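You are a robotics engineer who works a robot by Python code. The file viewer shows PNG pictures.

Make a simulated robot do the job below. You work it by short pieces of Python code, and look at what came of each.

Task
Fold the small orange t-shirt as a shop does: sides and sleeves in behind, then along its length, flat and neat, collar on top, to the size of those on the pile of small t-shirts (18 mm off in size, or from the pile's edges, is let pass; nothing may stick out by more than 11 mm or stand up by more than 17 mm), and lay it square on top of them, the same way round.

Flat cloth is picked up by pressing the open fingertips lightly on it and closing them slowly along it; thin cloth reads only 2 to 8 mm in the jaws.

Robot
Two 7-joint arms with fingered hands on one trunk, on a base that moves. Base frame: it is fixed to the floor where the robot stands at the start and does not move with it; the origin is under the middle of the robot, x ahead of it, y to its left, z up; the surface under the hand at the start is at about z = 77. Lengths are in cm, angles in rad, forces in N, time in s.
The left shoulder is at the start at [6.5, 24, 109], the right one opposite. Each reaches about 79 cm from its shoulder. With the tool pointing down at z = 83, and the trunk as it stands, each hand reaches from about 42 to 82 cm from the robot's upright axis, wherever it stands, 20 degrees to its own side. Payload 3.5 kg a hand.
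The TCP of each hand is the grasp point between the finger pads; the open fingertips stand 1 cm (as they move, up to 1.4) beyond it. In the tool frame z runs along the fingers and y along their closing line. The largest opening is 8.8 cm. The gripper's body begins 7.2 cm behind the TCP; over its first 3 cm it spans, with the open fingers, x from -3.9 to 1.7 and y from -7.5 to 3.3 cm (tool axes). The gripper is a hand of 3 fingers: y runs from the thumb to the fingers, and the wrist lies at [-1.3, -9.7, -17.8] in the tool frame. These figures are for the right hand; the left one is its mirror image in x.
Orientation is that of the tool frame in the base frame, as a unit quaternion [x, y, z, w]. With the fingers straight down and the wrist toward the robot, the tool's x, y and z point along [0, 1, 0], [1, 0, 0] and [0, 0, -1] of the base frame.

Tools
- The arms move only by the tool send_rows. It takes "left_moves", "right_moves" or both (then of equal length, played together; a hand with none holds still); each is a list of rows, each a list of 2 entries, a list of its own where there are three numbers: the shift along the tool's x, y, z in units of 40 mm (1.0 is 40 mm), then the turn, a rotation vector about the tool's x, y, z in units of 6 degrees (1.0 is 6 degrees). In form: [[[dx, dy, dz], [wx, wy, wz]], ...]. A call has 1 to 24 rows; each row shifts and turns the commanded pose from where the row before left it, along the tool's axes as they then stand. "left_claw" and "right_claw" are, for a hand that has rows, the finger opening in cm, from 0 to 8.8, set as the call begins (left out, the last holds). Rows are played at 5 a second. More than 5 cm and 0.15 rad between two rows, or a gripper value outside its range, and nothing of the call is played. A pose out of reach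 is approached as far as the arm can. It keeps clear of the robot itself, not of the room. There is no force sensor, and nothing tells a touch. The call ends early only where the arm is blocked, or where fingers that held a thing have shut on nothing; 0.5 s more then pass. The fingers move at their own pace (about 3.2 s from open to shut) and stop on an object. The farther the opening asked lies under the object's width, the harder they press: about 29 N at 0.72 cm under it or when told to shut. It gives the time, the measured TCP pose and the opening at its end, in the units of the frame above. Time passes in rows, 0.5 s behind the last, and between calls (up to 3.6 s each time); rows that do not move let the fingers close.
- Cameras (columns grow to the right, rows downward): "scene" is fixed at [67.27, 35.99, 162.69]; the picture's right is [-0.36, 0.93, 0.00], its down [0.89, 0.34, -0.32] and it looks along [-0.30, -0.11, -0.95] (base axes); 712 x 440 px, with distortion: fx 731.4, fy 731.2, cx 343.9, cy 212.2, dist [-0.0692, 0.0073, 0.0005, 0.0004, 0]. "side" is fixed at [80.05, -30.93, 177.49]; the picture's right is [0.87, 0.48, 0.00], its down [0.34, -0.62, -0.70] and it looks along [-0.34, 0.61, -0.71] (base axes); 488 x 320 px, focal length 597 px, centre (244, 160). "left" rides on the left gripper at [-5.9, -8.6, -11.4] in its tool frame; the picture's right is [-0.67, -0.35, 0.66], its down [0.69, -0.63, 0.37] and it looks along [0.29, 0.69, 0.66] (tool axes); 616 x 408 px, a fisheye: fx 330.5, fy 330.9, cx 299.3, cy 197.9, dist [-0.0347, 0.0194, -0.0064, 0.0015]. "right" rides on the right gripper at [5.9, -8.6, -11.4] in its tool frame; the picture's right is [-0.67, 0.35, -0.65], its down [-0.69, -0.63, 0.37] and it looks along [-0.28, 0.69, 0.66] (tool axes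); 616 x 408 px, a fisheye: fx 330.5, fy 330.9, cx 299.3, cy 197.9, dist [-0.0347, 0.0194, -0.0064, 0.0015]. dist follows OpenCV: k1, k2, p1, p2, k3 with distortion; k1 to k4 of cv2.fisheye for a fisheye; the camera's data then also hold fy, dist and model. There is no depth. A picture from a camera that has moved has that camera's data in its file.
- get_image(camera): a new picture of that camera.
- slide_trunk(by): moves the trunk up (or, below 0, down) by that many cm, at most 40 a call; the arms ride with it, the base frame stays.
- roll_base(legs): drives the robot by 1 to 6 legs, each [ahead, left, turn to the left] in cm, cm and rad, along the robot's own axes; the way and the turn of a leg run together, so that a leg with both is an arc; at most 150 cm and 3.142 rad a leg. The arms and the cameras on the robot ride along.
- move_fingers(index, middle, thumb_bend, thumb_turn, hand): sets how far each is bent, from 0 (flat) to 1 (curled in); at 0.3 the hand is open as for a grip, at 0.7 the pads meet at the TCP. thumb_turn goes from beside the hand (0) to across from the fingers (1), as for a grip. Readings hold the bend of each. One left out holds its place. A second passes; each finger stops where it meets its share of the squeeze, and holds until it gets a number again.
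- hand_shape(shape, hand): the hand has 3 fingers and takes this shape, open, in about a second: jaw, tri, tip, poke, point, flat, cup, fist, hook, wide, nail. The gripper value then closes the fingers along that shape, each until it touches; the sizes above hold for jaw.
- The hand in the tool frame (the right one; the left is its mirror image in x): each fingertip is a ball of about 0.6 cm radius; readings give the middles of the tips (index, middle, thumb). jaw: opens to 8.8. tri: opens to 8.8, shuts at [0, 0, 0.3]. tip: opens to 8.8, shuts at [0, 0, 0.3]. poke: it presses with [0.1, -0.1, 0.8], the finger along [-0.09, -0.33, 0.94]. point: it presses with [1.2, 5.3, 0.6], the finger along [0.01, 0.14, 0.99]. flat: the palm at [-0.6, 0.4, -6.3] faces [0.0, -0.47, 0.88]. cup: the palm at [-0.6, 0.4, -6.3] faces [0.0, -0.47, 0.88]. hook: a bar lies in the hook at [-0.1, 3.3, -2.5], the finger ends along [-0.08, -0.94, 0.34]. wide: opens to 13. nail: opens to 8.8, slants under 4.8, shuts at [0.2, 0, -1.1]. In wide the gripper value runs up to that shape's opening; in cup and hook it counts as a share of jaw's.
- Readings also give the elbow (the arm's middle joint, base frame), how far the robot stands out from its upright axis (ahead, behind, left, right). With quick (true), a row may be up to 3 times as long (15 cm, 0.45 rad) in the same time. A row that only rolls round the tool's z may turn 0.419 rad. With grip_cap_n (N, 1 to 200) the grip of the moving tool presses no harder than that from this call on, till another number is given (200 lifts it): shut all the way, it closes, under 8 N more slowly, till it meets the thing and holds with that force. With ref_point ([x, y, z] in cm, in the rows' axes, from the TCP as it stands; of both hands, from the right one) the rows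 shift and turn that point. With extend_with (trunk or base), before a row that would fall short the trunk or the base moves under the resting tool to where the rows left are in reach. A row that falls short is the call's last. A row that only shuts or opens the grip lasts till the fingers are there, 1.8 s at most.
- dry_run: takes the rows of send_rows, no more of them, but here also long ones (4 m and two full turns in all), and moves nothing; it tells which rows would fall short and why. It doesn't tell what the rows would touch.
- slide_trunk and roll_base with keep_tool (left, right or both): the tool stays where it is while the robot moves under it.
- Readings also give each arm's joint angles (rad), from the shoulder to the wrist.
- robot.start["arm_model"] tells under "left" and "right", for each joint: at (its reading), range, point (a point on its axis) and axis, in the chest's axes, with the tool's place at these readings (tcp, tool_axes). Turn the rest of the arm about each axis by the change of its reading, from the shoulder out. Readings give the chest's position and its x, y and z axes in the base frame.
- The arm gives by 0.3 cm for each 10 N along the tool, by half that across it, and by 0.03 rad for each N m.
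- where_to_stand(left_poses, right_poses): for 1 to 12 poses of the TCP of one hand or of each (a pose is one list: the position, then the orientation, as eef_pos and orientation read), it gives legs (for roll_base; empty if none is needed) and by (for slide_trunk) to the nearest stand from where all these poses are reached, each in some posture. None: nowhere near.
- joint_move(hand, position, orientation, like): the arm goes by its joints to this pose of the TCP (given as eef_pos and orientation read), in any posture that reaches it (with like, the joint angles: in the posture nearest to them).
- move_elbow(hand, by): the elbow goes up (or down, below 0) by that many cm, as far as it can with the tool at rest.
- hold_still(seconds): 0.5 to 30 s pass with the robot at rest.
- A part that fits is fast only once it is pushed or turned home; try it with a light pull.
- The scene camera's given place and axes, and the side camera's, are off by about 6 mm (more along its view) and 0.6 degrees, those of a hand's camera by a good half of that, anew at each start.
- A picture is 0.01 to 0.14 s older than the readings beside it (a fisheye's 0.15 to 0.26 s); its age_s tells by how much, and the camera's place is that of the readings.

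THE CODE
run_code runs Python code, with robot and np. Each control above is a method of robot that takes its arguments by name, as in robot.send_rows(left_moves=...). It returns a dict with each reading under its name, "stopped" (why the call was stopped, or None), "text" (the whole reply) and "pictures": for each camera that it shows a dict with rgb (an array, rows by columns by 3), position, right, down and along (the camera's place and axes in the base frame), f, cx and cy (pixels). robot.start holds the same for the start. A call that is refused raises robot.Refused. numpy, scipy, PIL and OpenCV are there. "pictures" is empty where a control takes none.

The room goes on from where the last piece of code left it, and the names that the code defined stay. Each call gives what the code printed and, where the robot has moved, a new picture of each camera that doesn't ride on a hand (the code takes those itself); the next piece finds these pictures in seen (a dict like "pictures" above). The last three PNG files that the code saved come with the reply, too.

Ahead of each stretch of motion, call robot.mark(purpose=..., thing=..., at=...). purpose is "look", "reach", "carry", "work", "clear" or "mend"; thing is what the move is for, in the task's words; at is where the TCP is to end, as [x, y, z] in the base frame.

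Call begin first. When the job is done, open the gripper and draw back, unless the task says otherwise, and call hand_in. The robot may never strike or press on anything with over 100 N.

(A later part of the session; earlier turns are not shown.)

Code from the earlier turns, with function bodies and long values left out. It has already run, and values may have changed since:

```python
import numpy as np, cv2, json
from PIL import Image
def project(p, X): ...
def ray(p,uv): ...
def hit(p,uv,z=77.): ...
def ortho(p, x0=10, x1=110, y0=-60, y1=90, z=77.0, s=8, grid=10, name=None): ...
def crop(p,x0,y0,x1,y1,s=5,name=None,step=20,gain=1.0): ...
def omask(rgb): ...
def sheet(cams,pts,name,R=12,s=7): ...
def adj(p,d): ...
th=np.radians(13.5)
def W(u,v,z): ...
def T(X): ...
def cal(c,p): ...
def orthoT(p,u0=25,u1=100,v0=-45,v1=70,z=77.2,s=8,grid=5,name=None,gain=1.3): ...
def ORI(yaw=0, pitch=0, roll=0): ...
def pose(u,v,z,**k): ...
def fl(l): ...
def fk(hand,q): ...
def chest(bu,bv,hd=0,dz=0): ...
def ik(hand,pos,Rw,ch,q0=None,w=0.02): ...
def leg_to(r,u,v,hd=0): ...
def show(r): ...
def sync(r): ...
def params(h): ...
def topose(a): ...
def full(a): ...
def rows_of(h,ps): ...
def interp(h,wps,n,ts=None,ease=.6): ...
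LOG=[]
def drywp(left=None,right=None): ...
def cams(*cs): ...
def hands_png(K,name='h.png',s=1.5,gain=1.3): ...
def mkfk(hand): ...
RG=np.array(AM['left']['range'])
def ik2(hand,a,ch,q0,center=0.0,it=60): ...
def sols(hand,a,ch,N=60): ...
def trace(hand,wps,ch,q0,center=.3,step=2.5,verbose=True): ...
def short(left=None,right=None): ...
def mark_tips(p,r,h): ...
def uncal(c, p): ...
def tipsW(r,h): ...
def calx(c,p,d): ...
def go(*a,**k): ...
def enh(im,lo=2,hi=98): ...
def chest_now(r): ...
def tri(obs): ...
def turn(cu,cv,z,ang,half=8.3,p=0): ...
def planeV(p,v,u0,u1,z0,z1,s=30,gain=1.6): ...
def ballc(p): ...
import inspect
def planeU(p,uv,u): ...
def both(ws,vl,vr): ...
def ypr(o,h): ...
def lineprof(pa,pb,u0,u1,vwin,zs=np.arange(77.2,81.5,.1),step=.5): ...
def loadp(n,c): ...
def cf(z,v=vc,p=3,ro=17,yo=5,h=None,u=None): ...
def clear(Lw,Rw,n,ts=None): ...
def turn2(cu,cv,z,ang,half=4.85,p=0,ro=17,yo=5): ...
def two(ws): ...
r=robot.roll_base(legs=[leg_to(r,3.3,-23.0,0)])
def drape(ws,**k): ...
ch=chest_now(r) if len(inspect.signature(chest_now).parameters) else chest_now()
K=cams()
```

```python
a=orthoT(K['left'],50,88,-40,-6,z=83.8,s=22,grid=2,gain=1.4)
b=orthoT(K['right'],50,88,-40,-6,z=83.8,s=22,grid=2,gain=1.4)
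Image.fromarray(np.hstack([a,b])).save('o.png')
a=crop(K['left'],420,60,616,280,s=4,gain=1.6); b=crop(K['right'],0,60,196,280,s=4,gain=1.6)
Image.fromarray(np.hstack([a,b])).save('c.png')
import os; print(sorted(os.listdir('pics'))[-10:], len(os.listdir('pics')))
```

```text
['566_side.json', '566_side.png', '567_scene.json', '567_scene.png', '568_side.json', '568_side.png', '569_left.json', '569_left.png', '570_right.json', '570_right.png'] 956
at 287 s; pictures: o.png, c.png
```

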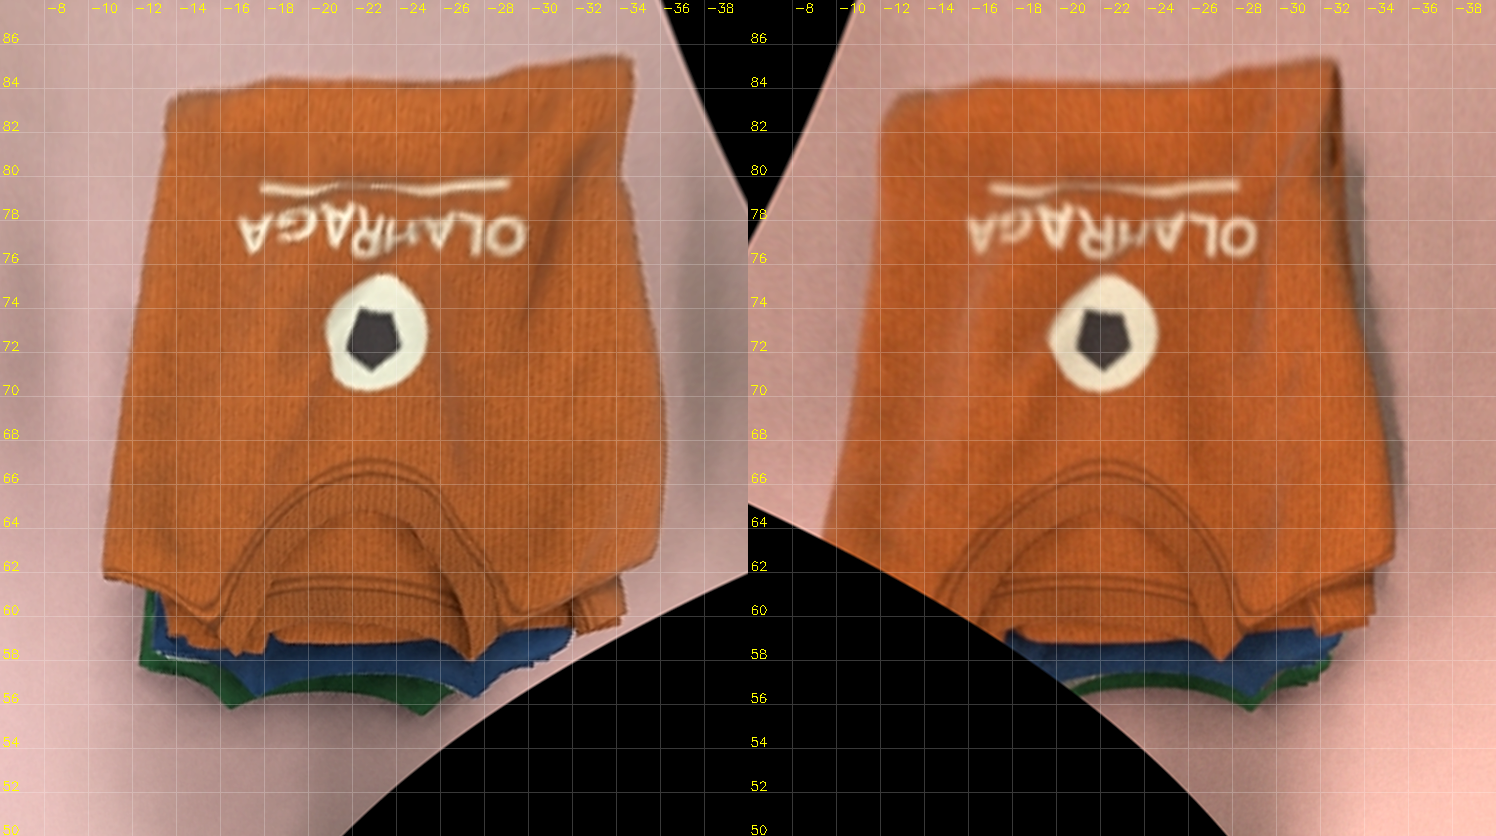

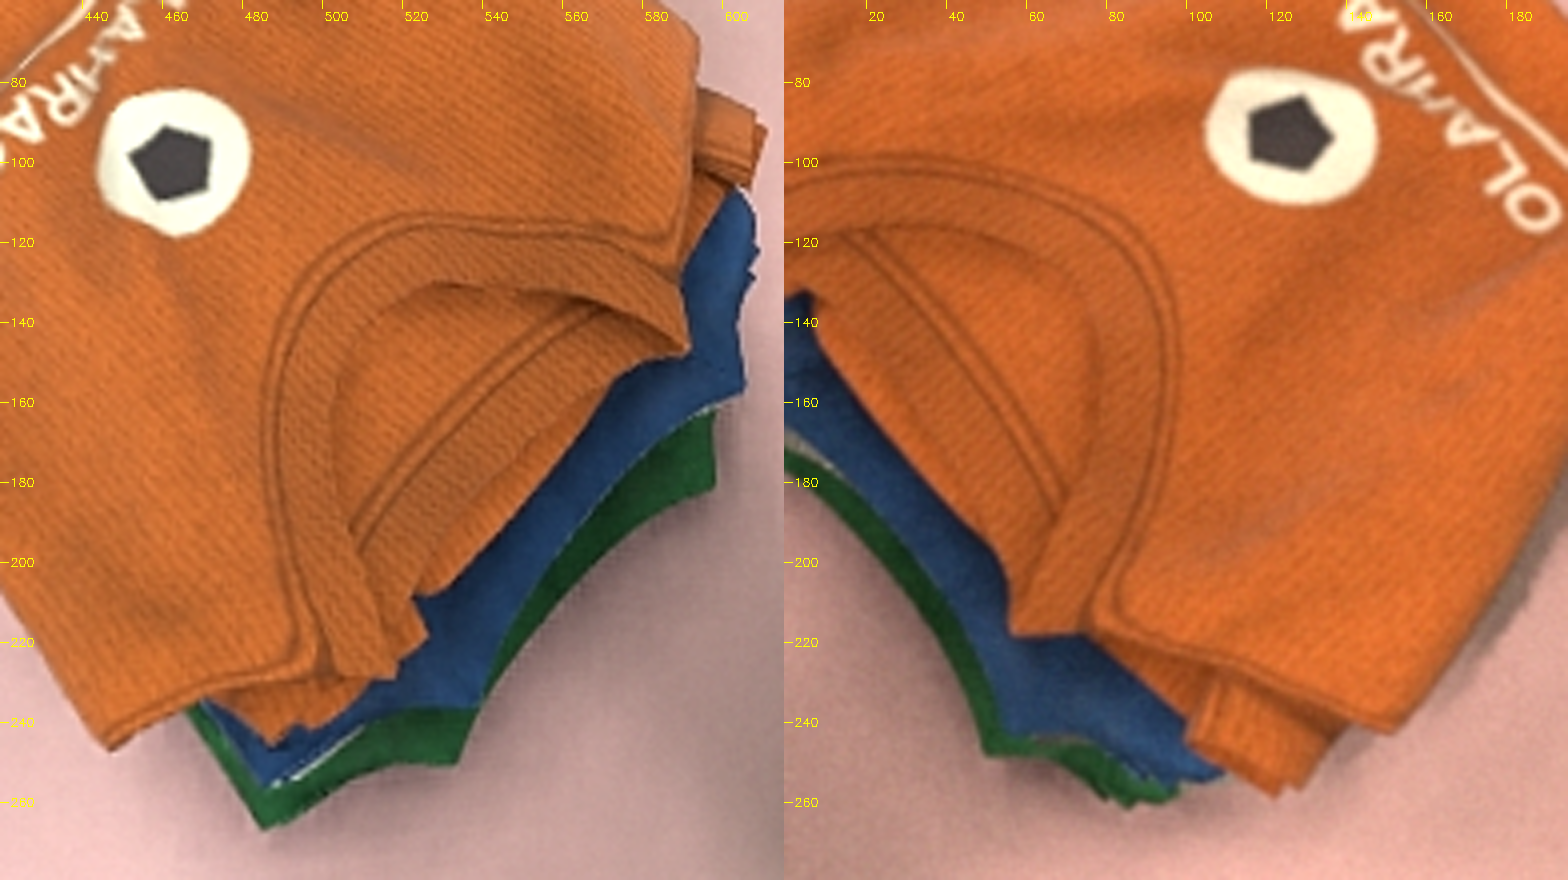

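```python
L,Rr=K['left'],K['right']
def c2(x,y,side):  # from the 4x crop
    return (420+x/4-.5,60+y/4-.5) if side=='l' else ((x-784)/4-.5,60+y/4-.5)
for nm,a,b in [('R flap seam corner',(752,186),(1185,748)),('R flap outer',(768,130),(1275,796)),('R flap outer2',(755,110),(1303,793)),('R shoulder corner',(697,45),(1392,733)),('R collar tip',(688,348),(1012,634)),('R neck pt',(682,265),(1085,634)),('blue R tip',(745,392),(985,752)),('blue R sh',(735,187),(1225,772)),('flap/shoulder',(697,160),(1212,675))]:
    print(nm,tri([(L,np.array(c2(*a,'l'))),(Rr,np.array(c2(*b,'r')))]))
for nm,a in [('L hem outer',(275,743)),('L hem 2',(315,727)),('L flap corner',(428,632)),('L collar tip',(393,675)),('L collar 2',(337,675)),('L shoulder',(110,748)),('hem/shoulder',(212,700)),('blue L',(265,787))]:
    print(nm,[np.round(T(hit(L,np.array(c2(*a,'l')),z))[0],1).tolist() for z in (82.8,83.5,84.2)])
for o in LOG:
    if o.get('stopped'): print(o['t'],str(o['stopped'])[:150])
print(robot.start['text'][:1500])
```

```text
R flap seam corner (array([ 58.87, -32.01,  84.35]), [0.5, 0.6])
R flap outer (array([ 59.58, -34.16,  83.86]), [0.2, 0.2])
R flap outer2 (array([ 60.19, -34.6 ,  83.68]), [0.3, 0.3])
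R shoulder corner (array([ 62.58, -35.31,  83.89]), [0.6, 0.7])
R collar tip (array([ 57.98, -27.49,  83.77]), [0.3, 0.3])
R neck pt (array([ 59.06, -28.79,  84.52]), [0.9, 0.9])
blue R tip (array([ 56.3 , -28.47,  82.01]), [3.2, 3.5])
blue R sh (array([ 59.75, -32.95,  82.45]), [1.3, 1.4])
flap/shoulder (array([ 60.34, -31.45,  84.73]), [0.0, 0.1])
L hem outer [[59.4, -13.8, 82.8], [59.2, -13.8, 83.5], [59.0, -13.7, 84.2]]
L hem 2 [[59.0, -14.7, 82.8], [58.8, -14.7, 83.5], [58.6, -14.6, 84.2]]
L flap corner [[58.7, -18.2, 82.8], [58.5, -18.0, 83.5], [58.2, -17.9, 84.2]]
L collar tip [[58.5, -16.9, 82.8], [58.3, -16.8, 83.5], [58.1, -16.7, 84.2]]
L collar 2 [[59.5, -15.9, 82.8], [59.3, -15.8, 83.5], [59.1, -15.8, 84.2]]
L shoulder [[62.2, -10.7, 82.8], [61.9, -10.8, 83.5], [61.6, -10.8, 84.2]]
hem/shoulder [[61.3, -13.3, 82.8], [61.0, -13.3, 83.5], [60.8, -13.3, 84.2]]
blue L [[58.8, -13.0, 82.8], [58.6, -13.0, 83.5], [58.4, -13.0, 84.2]]
188.2 stopped in row 3 (left hand): the held thing left the tool; the commanded pose is now the measured one
t: 0.0
left_eef_pos: [37.72, 41.53, 108.12]
left_orientation: [0.708, 0.706, -0.001, 0.001]
left_opening: 8.76
left_shape: jaw
left_bend: [0.3, 0.3, 0.3, 0.97]
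left_fingertips: [[-0.49, 4.9, 0.29], [0.84, 5.08, 0.3], [0.06, -4.96, 0.1]]
left_joint angles: [-0.328, 1.559, 1.152, 2.15, 2.206, -1.834, 1.093]
left_elbow: [5.9, 54.2, 111.4]
right_eef_pos: [44.24, 8.84, 109.47]
right_orientation: [0.707, 0.707, -0.001, 0.001]
right_opening: 8.76
right_shape: jaw
right_bend: [0.3, 0.3, 0.3, 0.97]
right_fingertips: [[0.53, 4.84, 0.29], [-0.95, 5.02, 0.3], [-0.01, -5.02, 0.08]]
right_joint angles: [2.471, 0.567, -1.543, 1.733, -2.035, 1.686, -1.96]
right_elbow: [32.0, -21.0, 131.4]
trunk travel left (down, up): [-17.5, 28.0]
robot x, y, heading: [-0.05, 0.15, 0.001]
stands out: [51.0, 23.0, 61.0, 29.0]
chest position: [3.48, 0.21, 109.47]
chest axes: [[0.9782, -0.0004, -0.2076], [0.0, 1.0, -0.0019], [0.2076, 0.0019, 0.9782]]
at 287 s; pictures: none, as the robot has not moved
```

```python
def base_now():
    b=r['robot x, y, heading']; return (*T([b[0],b[1],0])[:2],np.degrees(b[2]-th))
def rel(ws,ub,vb,hd=0):
    u0,v0,h0=base_now(); d=np.radians(h0-hd); c,s=np.cos(d),np.sin(d); out=[]
    for w in ws:
        w=full(w); x,y=w[0]-ub,w[1]-vb
        out.append((u0+c*x-s*y,v0+s*x+c*y,w[2],w[3]+h0-hd,w[4],w[5]))
    return out
def dr(L,R,ub,vb,hd=0,full_=False):
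    mv={}
    if L: mv['left_moves']=rows_of('left',rel(L,ub,vb,hd))
    if R: mv['right_moves']=rows_of('right',rel(R,ub,vb,hd))
    try: t=robot.dry_run(**mv)['text']
    except robot.Refused as e: return 'REF '+str(e)[:200]
    return t if full_ else ' | '.join(l[:170] for l in t.split('\n') if 'fingertips' not in l)
print(base_now())
# F1/F2 lift and lay, base-relative
for p_hi in (30,45,60):
  for far in (76,79,82):
    ws=[(58,86,0,8),(55,100,10,10),(54,118,p_hi*.7,14),(56,133,p_hi,15),(far,127,p_hi,15),(far-10,117,p_hi*.6,15),(far-20,107,p_hi*.2,15)]
    L=[(u,h,z,0,p,0) for u,z,p,h in ws]; R=[(u,-h,z,0,p,0) for u,z,p,h in ws]
    print(p_hi,far,dr(L,R,0,0))
```

```text
(np.float64(3.637003829106406), np.float64(-22.41846567334761), np.float64(0.3655786421659218))
30 76 every row is in reach
30 79 left hand would fall short: row 5 (row 5: the arm is stretched; short by 2.4 cm and 0.0 rad; another posture of the arm reaches the last pose; with extend_with the robot  | right hand would fall short: row 5 (row 5: joint 7 at its end (1 is at the shoulder); short by 3.7 cm and 0.017 rad; another posture of the arm reaches the last pose; wit
30 82 left hand would fall short: row 5, 6 (row 5: the arm is stretched; short by 6.0 cm and 0.0 rad; another posture of the arm reaches the last pose; with extend_with the rob | right hand would fall short: row 5, 6 (row 5: joint 7 at its end (1 is at the shoulder); short by 7.9 cm and 0.0 rad; another posture of the arm reaches the last pose; wi
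45 76 every row is in reach
45 79 every row is in reach
45 82 every row is in reach
60 76 every row is in reach
60 79 every row is in reach
60 82 every row is in reach
at 287 s; pictures: scene, side
```

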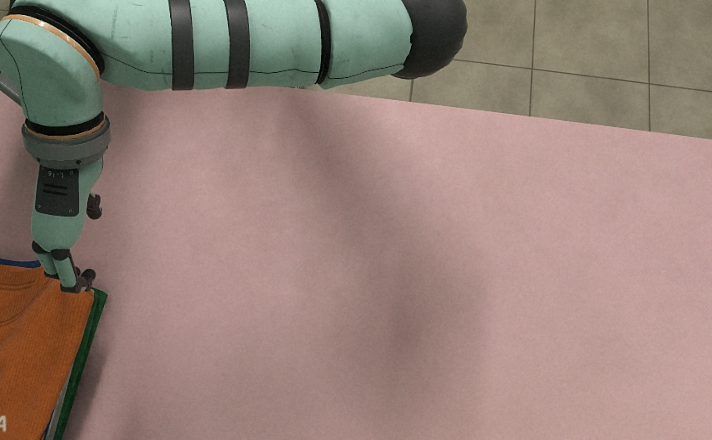

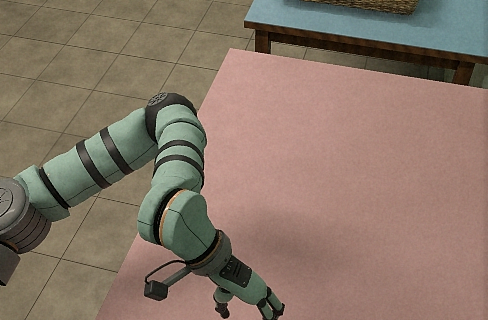

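```python
ch=chest_now(r); Q0={h:np.array(r[h+'_joint angles']) for h in('left','right')}
print(RG)
def feas(h,ws,ub,vb,hd,q0=None,center=.3):
    ws=rel(ws,ub,vb,hd); q=Q0[h].copy() if q0 is None else q0
    prev=full(params(h)); worst=0; mg=9; el=[]
    for i,w in enumerate(ws):
        w=full(w); n=max(1,int(np.linalg.norm((w-prev)*[1,1,1,.4,.4,.4])/7))
        for s in np.arange(1,n+1)/n:
            q,e,ps=ik2(h,prev+(w-prev)*s,ch,q,center=center,it=30)
            if i>0 or s==1: worst=max(worst,e); mg=min(mg,np.minimum(q-RG[:,0],RG[:,1]-q).min())
        el.append(ps[3]); prev=w
    return worst,mg,np.array(el),q
import time,itertools
t0=time.time()
# near hand: where can each hand pinch low? (base-relative)
for h,sg in(('left',1),('right',-1)):
    print(h)
    for u in (34,37,40,43):
        row=[]
        for lat in (-15,-5,5,15,25,35):
            best=None
            for yaw,p,ro in[(0,-25,0),(-45,-15,0),(-45,0,0),(-70,0,0),(-90,0,0),(-70,-15,0),(-45,-25,0),(-60,0,-15)]:
                e,mg,el,q=feas(h,[(u,sg*lat,78.2,sg*yaw,p,sg*ro)],0,0,0)
                if e<.1 and (best is None or mg>best[0]): best=(round(mg,2),yaw,p,ro)
            row.append(best)
        print(u,row)
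print(time.time()-t0)
```

```text
[[-1.15192  2.96706]
 [-0.40143  2.56563]
 [-2.56563  2.56563]
 [ 0.03491  2.51327]
 [-2.86234  2.86234]
 [-2.86234  2.86234]
 [-3.00197  3.00197]]
left
34 [(np.float64(0.63), -45, -25, 0), (np.float64(0.36), -45, -25, 0), (np.float64(0.08), -45, -25, 0), None, (np.float64(0.06), -90, 0, 0), (np.float64(0.21), -60, 0, -15)]
37 [(np.float64(0.67), -70, -15, 0), (np.float64(0.44), -45, -25, 0), (np.float64(0.18), -45, -25, 0), (np.float64(0.08), -90, 0, 0), (np.float64(0.17), -90, 0, 0), (np.float64(0.27), -70, 0, 0)]
40 [(np.float64(0.73), -70, -15, 0), (np.float64(0.53), -45, -25, 0), (np.float64(0.28), -45, -25, 0), (np.float64(0.18), -90, 0, 0), (np.float64(0.29), -90, 0, 0), (np.float64(0.29), -70, -15, 0)]
43 [(np.float64(0.75), -90, 0, 0), (np.float64(0.63), -45, -25, 0), (np.float64(0.38), -45, -25, 0), (np.float64(0.3), -90, 0, 0), (np.float64(0.4), -90, 0, 0), (np.float64(0.4), -70, -15, 0)]
right
34 [(np.float64(0.62), -45, -15, 0), (np.float64(0.4), -45, -25, 0), (np.float64(0.11), -45, -25, 0), None, None, None]
37 [(np.float64(0.65), -45, -15, 0), (np.float64(0.48), -45, -25, 0), (np.float64(0.2), -45, -25, 0), (np.float64(0.04), -45, -25, 0), None, (np.float64(0.07), 0, -25, 0)]
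40 [(np.float64(0.66), -45, -15, 0), (np.float64(0.57), -45, -25, 0), (np.float64(0.3), -45, -25, 0), (np.float64(0.14), -45, -25, 0), (np.float64(0.06), 0, -25, 0), (np.float64(0.17), 0, -25, 0)]
43 [(np.float64(0.7), -60, 0, -15), (np.float64(0.64), 0, -25, 0), (np.float64(0.41), -45, -25, 0), (np.float64(0.26), -45, -25, 0), (np.float64(0.18), 0, -25, 0), (np.float64(0.27), 0, -25, 0)]
13.778720378875732
at 287 s; pictures: none, as the robot has not moved
```

```python
def sidefold(sg,us=68.5,uh=34.5,xs=26,xh=16.3,c=0,on=(45,-15,0),of=(15,10,0),K_=19.8):
    # sg=-1: the right side; near hand is the one of the other side
    S=[];H=[]
    for s in (0,.25,.5,.75,1):
        k=1-abs(2*s-1)
        S.append((us,c+sg*(xs+(K_-2*xs)*s),78.3+k*(xs-9.9)*.95,-sg*of[0],of[1],-sg*of[2]))
        H.append((uh,c+sg*(xh+(K_-2*xh)*s),78.3+k*(xh-9.9)*.95,sg*on[0],on[1],sg*on[2]))
    up=lambda w:(w[0],w[1],w[2]+8,*w[3:])
    S=[up(S[0])]+S; H=[up(H[0])]+H
    return (H,S) if sg<0 else (S,H)
for sg in(-1,1):
  for ub,dv in[(-2,0),(-2,4),(-4,0),(-4,4),(0,0),(0,4),(-4,8)]:
    L,R=sidefold(sg)
    print(sg,ub,dv,dr(L,R,ub,sg*dv))
```

```text
-1 -2 0 every row is in reach
-1 -2 4 every row is in reach
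-1 -4 0 every row is in reach
-1 -4 4 every row is in reach
-1 0 0 every row is in reach
-1 0 4 every row is in reach
-1 -4 8 every row is in reach
1 -2 0 every row is in reach
1 -2 4 every row is in reach
1 -4 0 every row is in reach
1 -4 4 every row is in reach
1 0 0 every row is in reach
1 0 4 every row is in reach
1 -4 8 every row is in reach
at 287 s; pictures: scene, side
```

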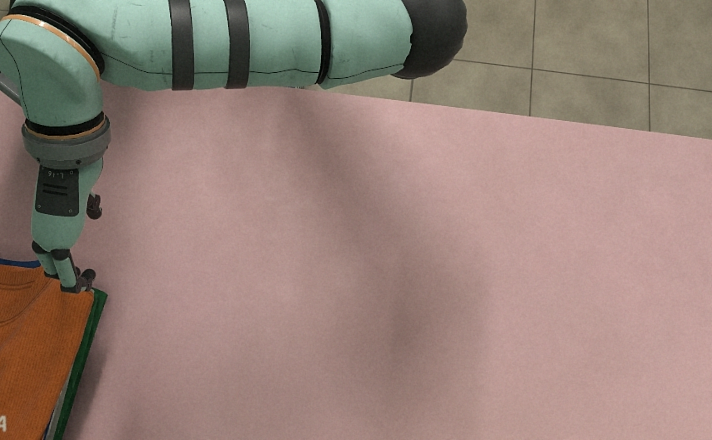

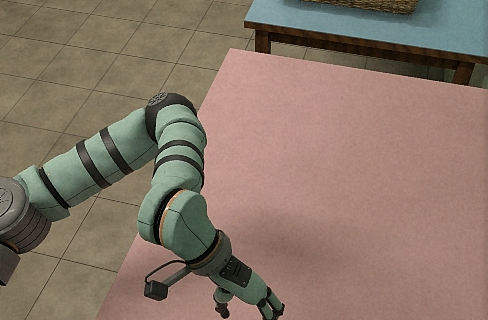

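```python
TH='small orange t-shirt'
def mk(p,u,v,z): robot.mark(purpose=p,thing=TH,at=[float(x) for x in W(u,v,z)])
L=[(64.5,-14.5,90,0,0,0),(65.5,-15.7,84.7,0,0,0)]; R=[(64.5,-31.8,90,0,0,0),(65.5,-30.6,84.7,0,0,0)]
print(short(L+[(70,-16,84.7)],R+[(70,-30.5,84.7)]))
print(clear(L,R,10) if False else '')
mk('mend',65.5,-15.7,84.7)
go(L,R,n=11,ease=.9)
K=cams('left','right'); hands_png(K)
```

```text
every row is in reach

t 290.2 stopped None
left [ 65.4  -15.62  84.94] ypr [-0.1  0.4  0. ] open 4.56 bend [0.5, 0.5, 0.48, 1.0] 
    tips [[68.24, -16.13, 84.68], [68.19, -14.75, 84.68], [62.5, -15.65, 84.58]] 
    q [1.775, 0.876, -1.206, 1.792, 1.506, -1.728, 1.859] elb [ 44.7  12.4 101.7]
right [ 65.42 -30.5   84.95] ypr [-0.1  0.4 -0.1] open 4.52 bend [0.49, 0.5, 0.5, 1.0] 
    tips [[68.25, -29.99, 84.74], [68.23, -31.44, 84.61], [62.52, -30.54, 84.72]] 
    q [2.077, 0.953, -1.621, 1.817, -2.403, 1.401, -2.068] elb [ 43.9 -57.3 109.3]
base [  3.6 -22.4] 0.4 chest z 100.3
  err left [-0.1   0.08  0.24]
  err right [-0.08  0.1   0.25]
at 291 s; pictures: scene, side, h.png
```

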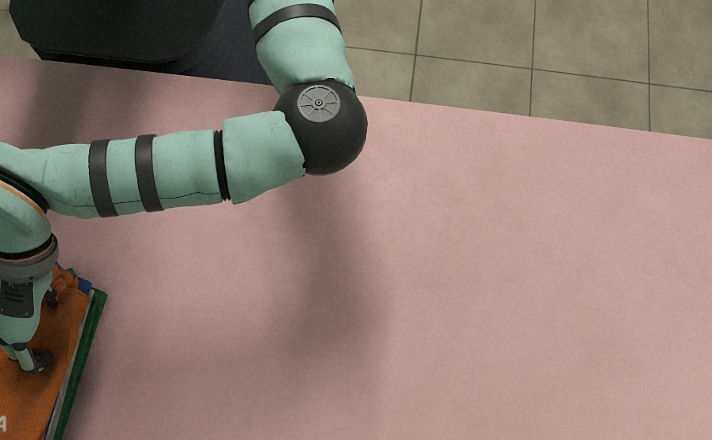

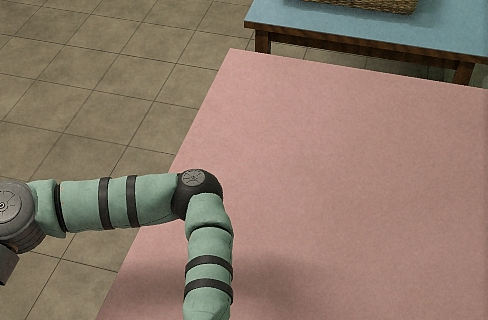

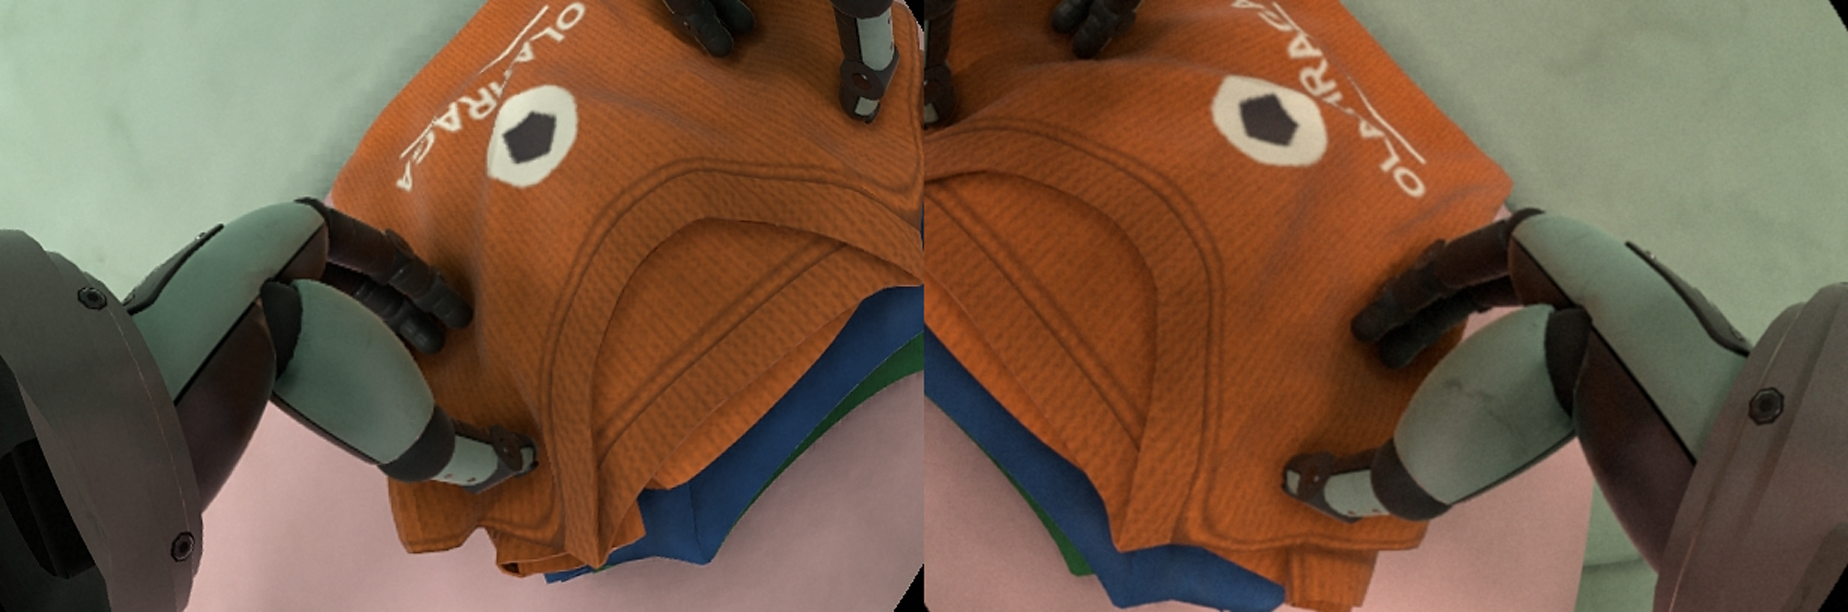

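```python
mk('mend',70,-16,84.85)
go([(66,-15.7,84.83),(70,-16,84.85)],[(66,-30.55,84.83),(70,-30.2,84.85)],n=9,ease=.8)
K=cams('left','right'); hands_png(K)
```

```text
t 293.4 stopped None
left [ 69.85 -15.94  84.98] ypr [-0.8  0.3 -0.9] open 4.58 bend [0.5, 0.49, 0.51, 1.0] 
    tips [[72.65, -16.55, 84.75], [72.73, -14.99, 84.76], [67.0, -15.84, 84.61]] 
    q [1.765, 0.805, -1.173, 1.583, 1.468, -1.63, 1.672] elb [ 45.5  10.6 100.8]
right [ 69.89 -30.14  84.99] ypr [0.7 0.3 0.8] open 4.5 bend [0.49, 0.49, 0.5, 1.0] 
    tips [[72.77, -29.59, 84.63], [72.81, -31.01, 84.7], [66.99, -30.21, 84.77]] 
    q [2.046, 0.888, -1.599, 1.607, -2.33, 1.316, -2.185] elb [ 44.8 -55.8 108.1]
base [  3.6 -22.4] 0.4 chest z 100.27
  err left [-0.15  0.06  0.13]
  err right [-0.11  0.06  0.14]
at 294 s; pictures: scene, side, h.png
```

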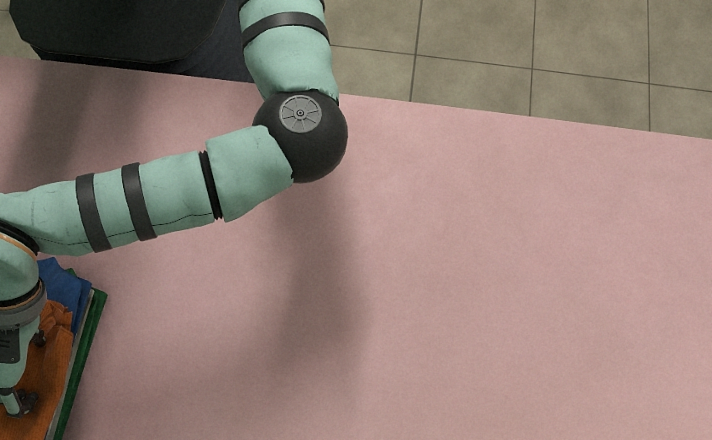

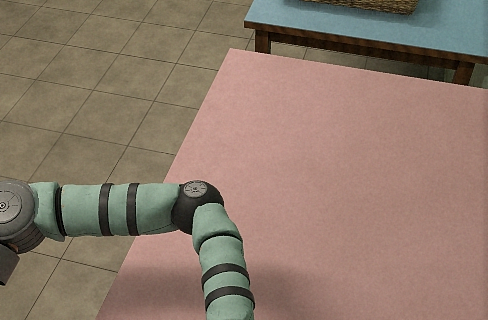

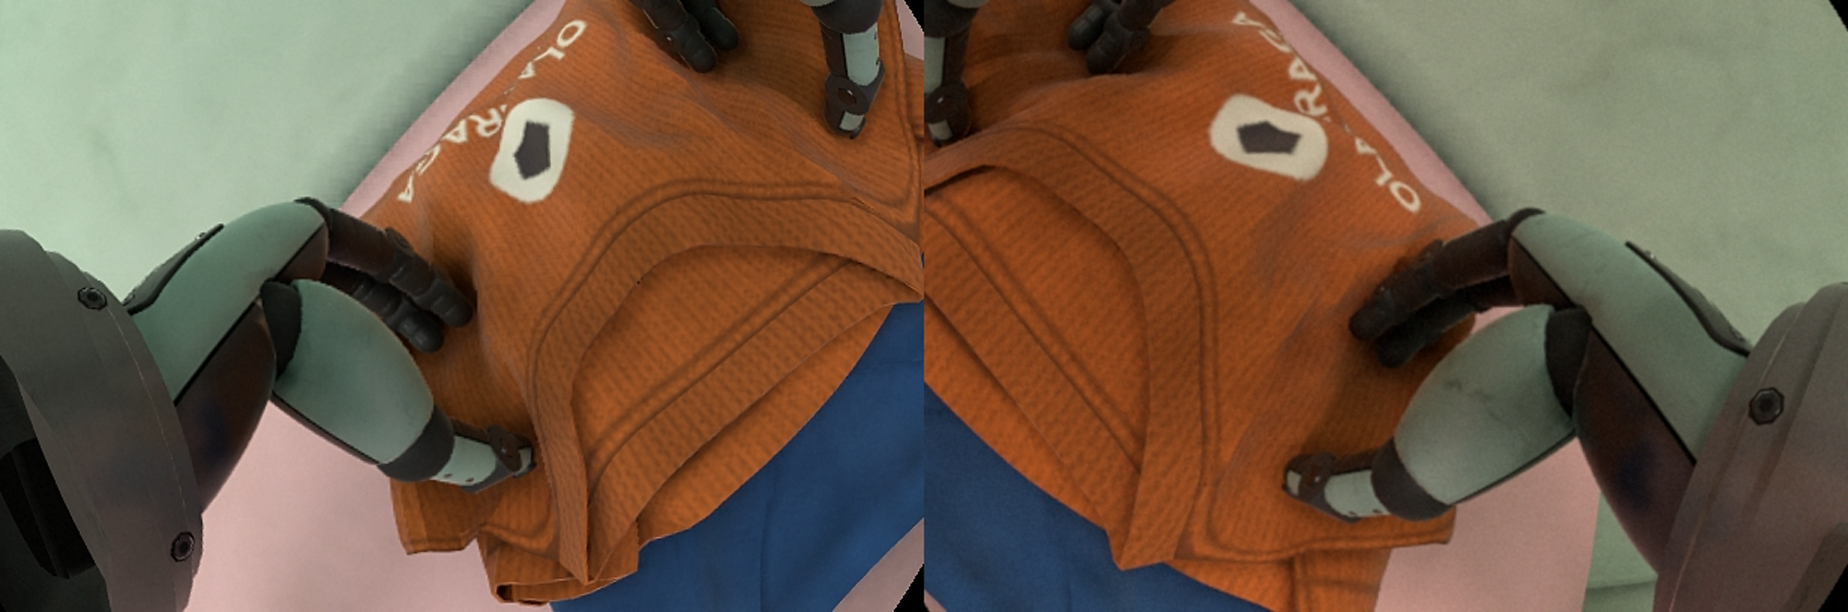

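```python
mk('reach',61.5,-14.5,89.5)
go([(69.8,-15.9,87.5),(66,-15.2,90),(61.5,-14.5,89.5)],[(69.8,-30.3,87.5),(66,-31,90),(61.5,-31.8,89.5)],n=9,ease=.7)
K=cams('left','right'); hands_png(K)
a=orthoT(K['left'],54,74,-38,-8,z=83.7,s=28,grid=1,gain=1.6)
b=orthoT(K['right'],54,74,-38,-8,z=83.7,s=28,grid=1,gain=1.6)
Image.fromarray(np.hstack([a,b])).save('o.png')
```

```text
t 296.8 stopped None
left [ 61.46 -14.44  89.47] ypr [-0.1  0.2 -0.1] open 4.48 bend [0.5, 0.49, 0.5, 1.0] 
    tips [[64.27, -14.97, 89.18], [64.37, -13.54, 89.2], [58.55, -14.51, 89.22]] 
    q [1.869, 0.984, -1.189, 1.96, 1.681, -1.836, 1.972] elb [ 43.5  14.5 105.2]
right [ 61.51 -31.7   89.47] ypr [-0.   0.1 -0.1] open 4.52 bend [0.5, 0.49, 0.5, 1.0] 
    tips [[64.33, -31.22, 89.15], [64.35, -32.54, 89.07], [58.61, -31.74, 89.26]] 
    q [2.187, 1.066, -1.602, 1.981, -2.34, 1.496, -2.08] elb [ 41.6 -59.6 112.4]
base [  3.6 -22.4] 0.4 chest z 100.26
  err left [-0.04  0.06 -0.03]
  err right [ 0.01  0.1  -0.03]
at 297 s; pictures: scene, side, h.png, o.png
```

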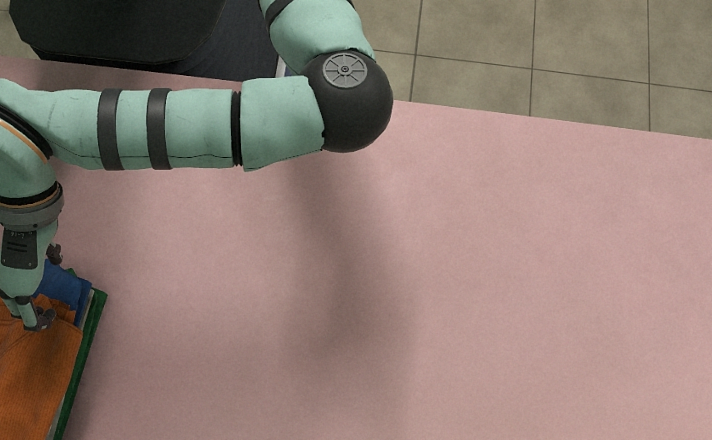

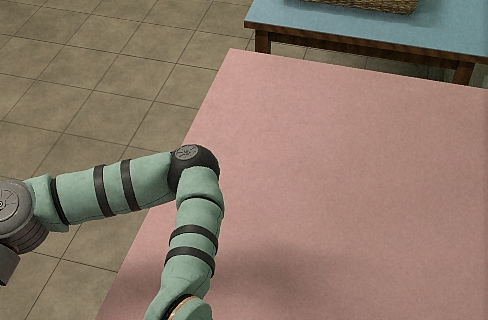

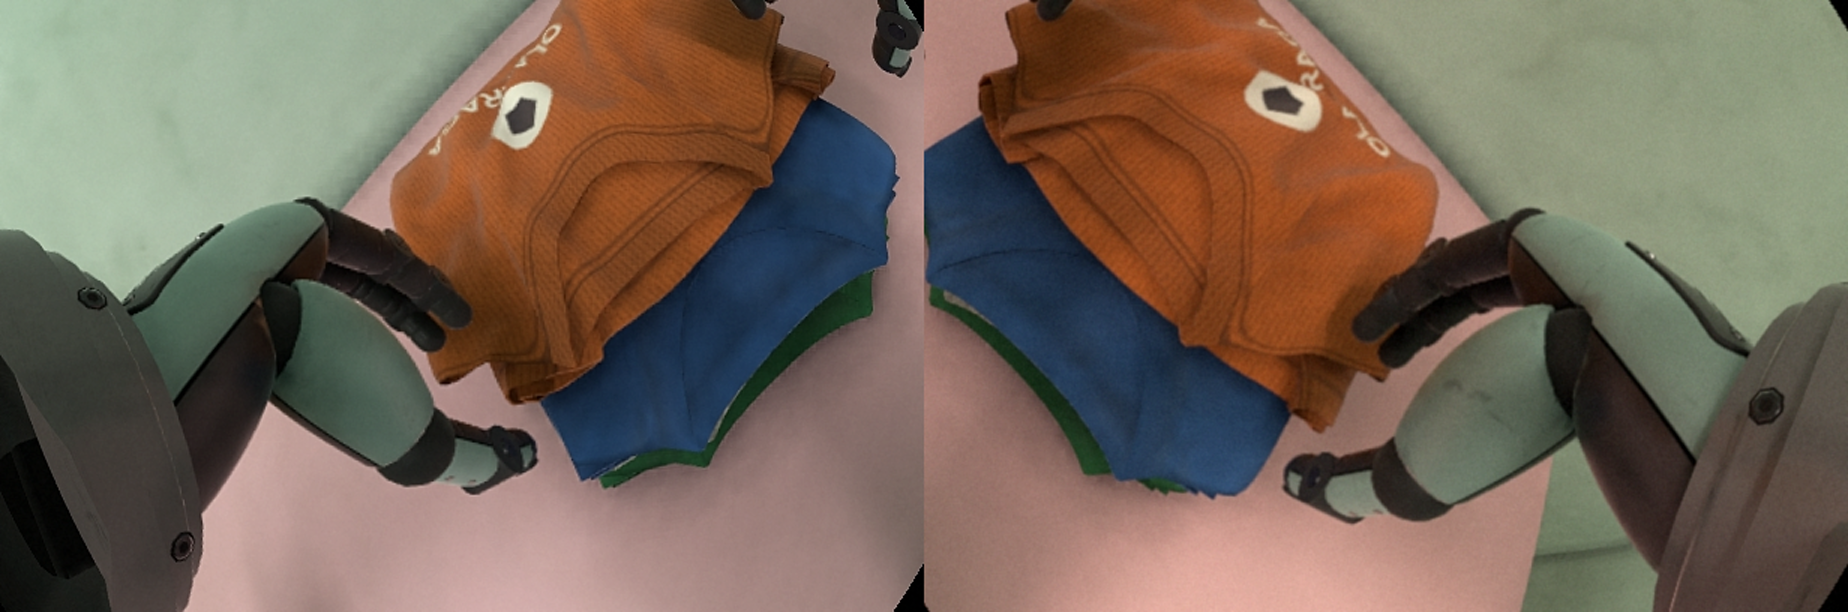

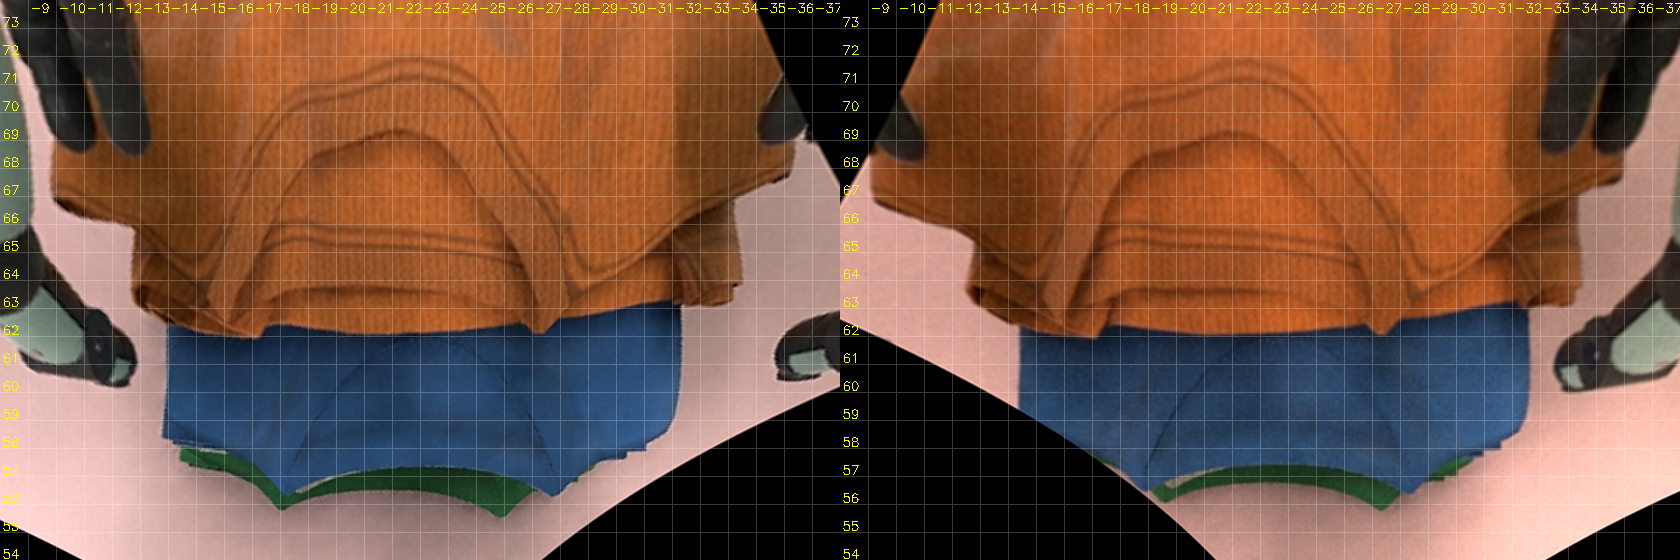

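```python
a=crop(K['left'],310,200,420,290,s=8,gain=1.9,step=10); b=crop(K['right'],20,30,130,120,s=8,gain=1.9,step=10)
Image.fromarray(np.hstack([a,b])).save('c.png')
a=crop(K['left'],480,10,590,100,s=8,gain=1.9,step=10); b=crop(K['right'],190,210,300,300,s=8,gain=1.9,step=10)
Image.fromarray(np.hstack([a,b])).save('c2.png')
```

```text
at 297 s; pictures: c.png, c2.png
```

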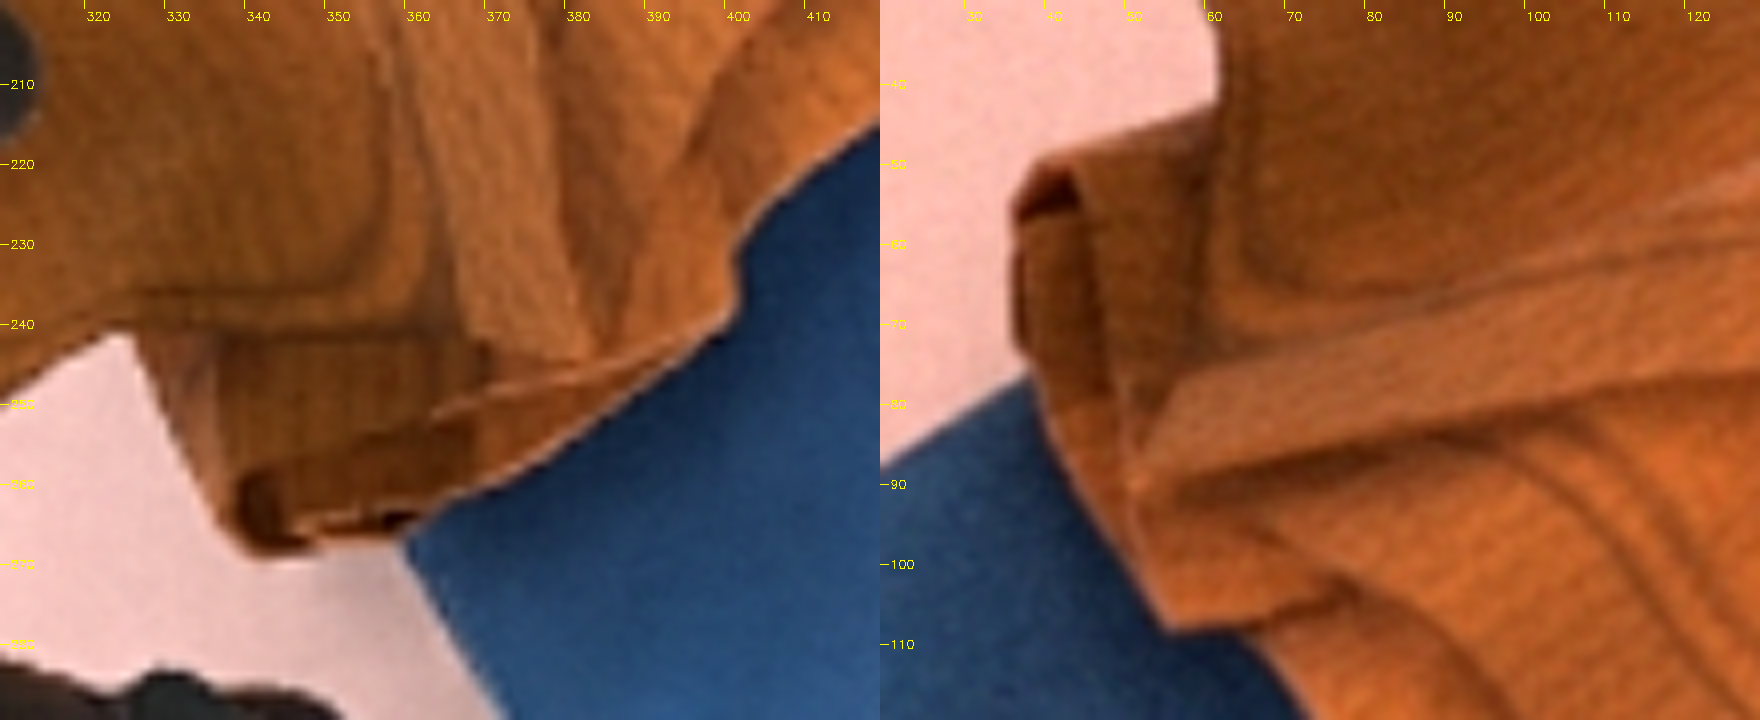

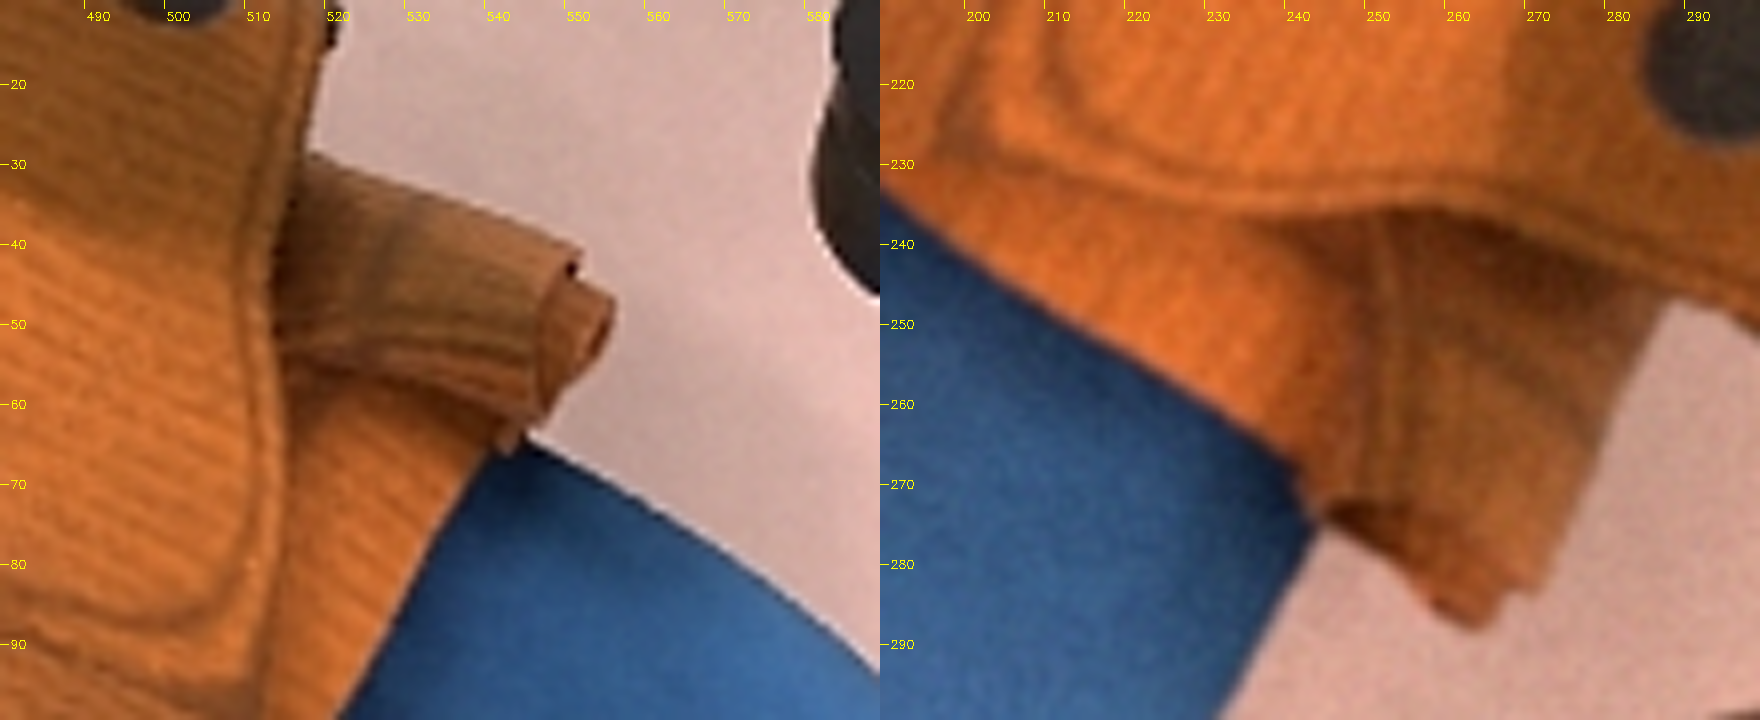

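```python
a=crop(K['left'],250,120,360,280,s=6,gain=1.9,step=10); b=crop(K['right'],20,0,130,160,s=6,gain=1.9,step=10)
Image.fromarray(np.hstack([a,b])).save('c.png')
S=seen['scene'] if 'scene' in seen else None
S=cams('scene')['scene']; crop(S,0,250,120,440,s=5,gain=1.6,name='s.png',step=10);
for nm,a,b in [('L hem top edge corner',(339,258),(44,51)),('L flap corner',(400.5,239),(55.5,108)),('L collar tip',(384,245),(51,91)),('hem/shoulder',(326,241),(61,42))]:
    print(nm,tri([(K['left'],np.array(a)),(K['right'],np.array(b))]))
```

```text
L hem top edge corner (array([ 63.34, -13.44,  84.56]), [0.5, 0.5])
L flap corner (array([ 61.87, -17.19,  83.82]), [0.2, 0.2])
L collar tip (array([ 62.12, -16.23,  84.23]), [0.1, 0.1])
hem/shoulder (array([ 65.  , -13.22,  84.43]), [2.3, 2.4])
at 297 s; pictures: c.png, s.png
```

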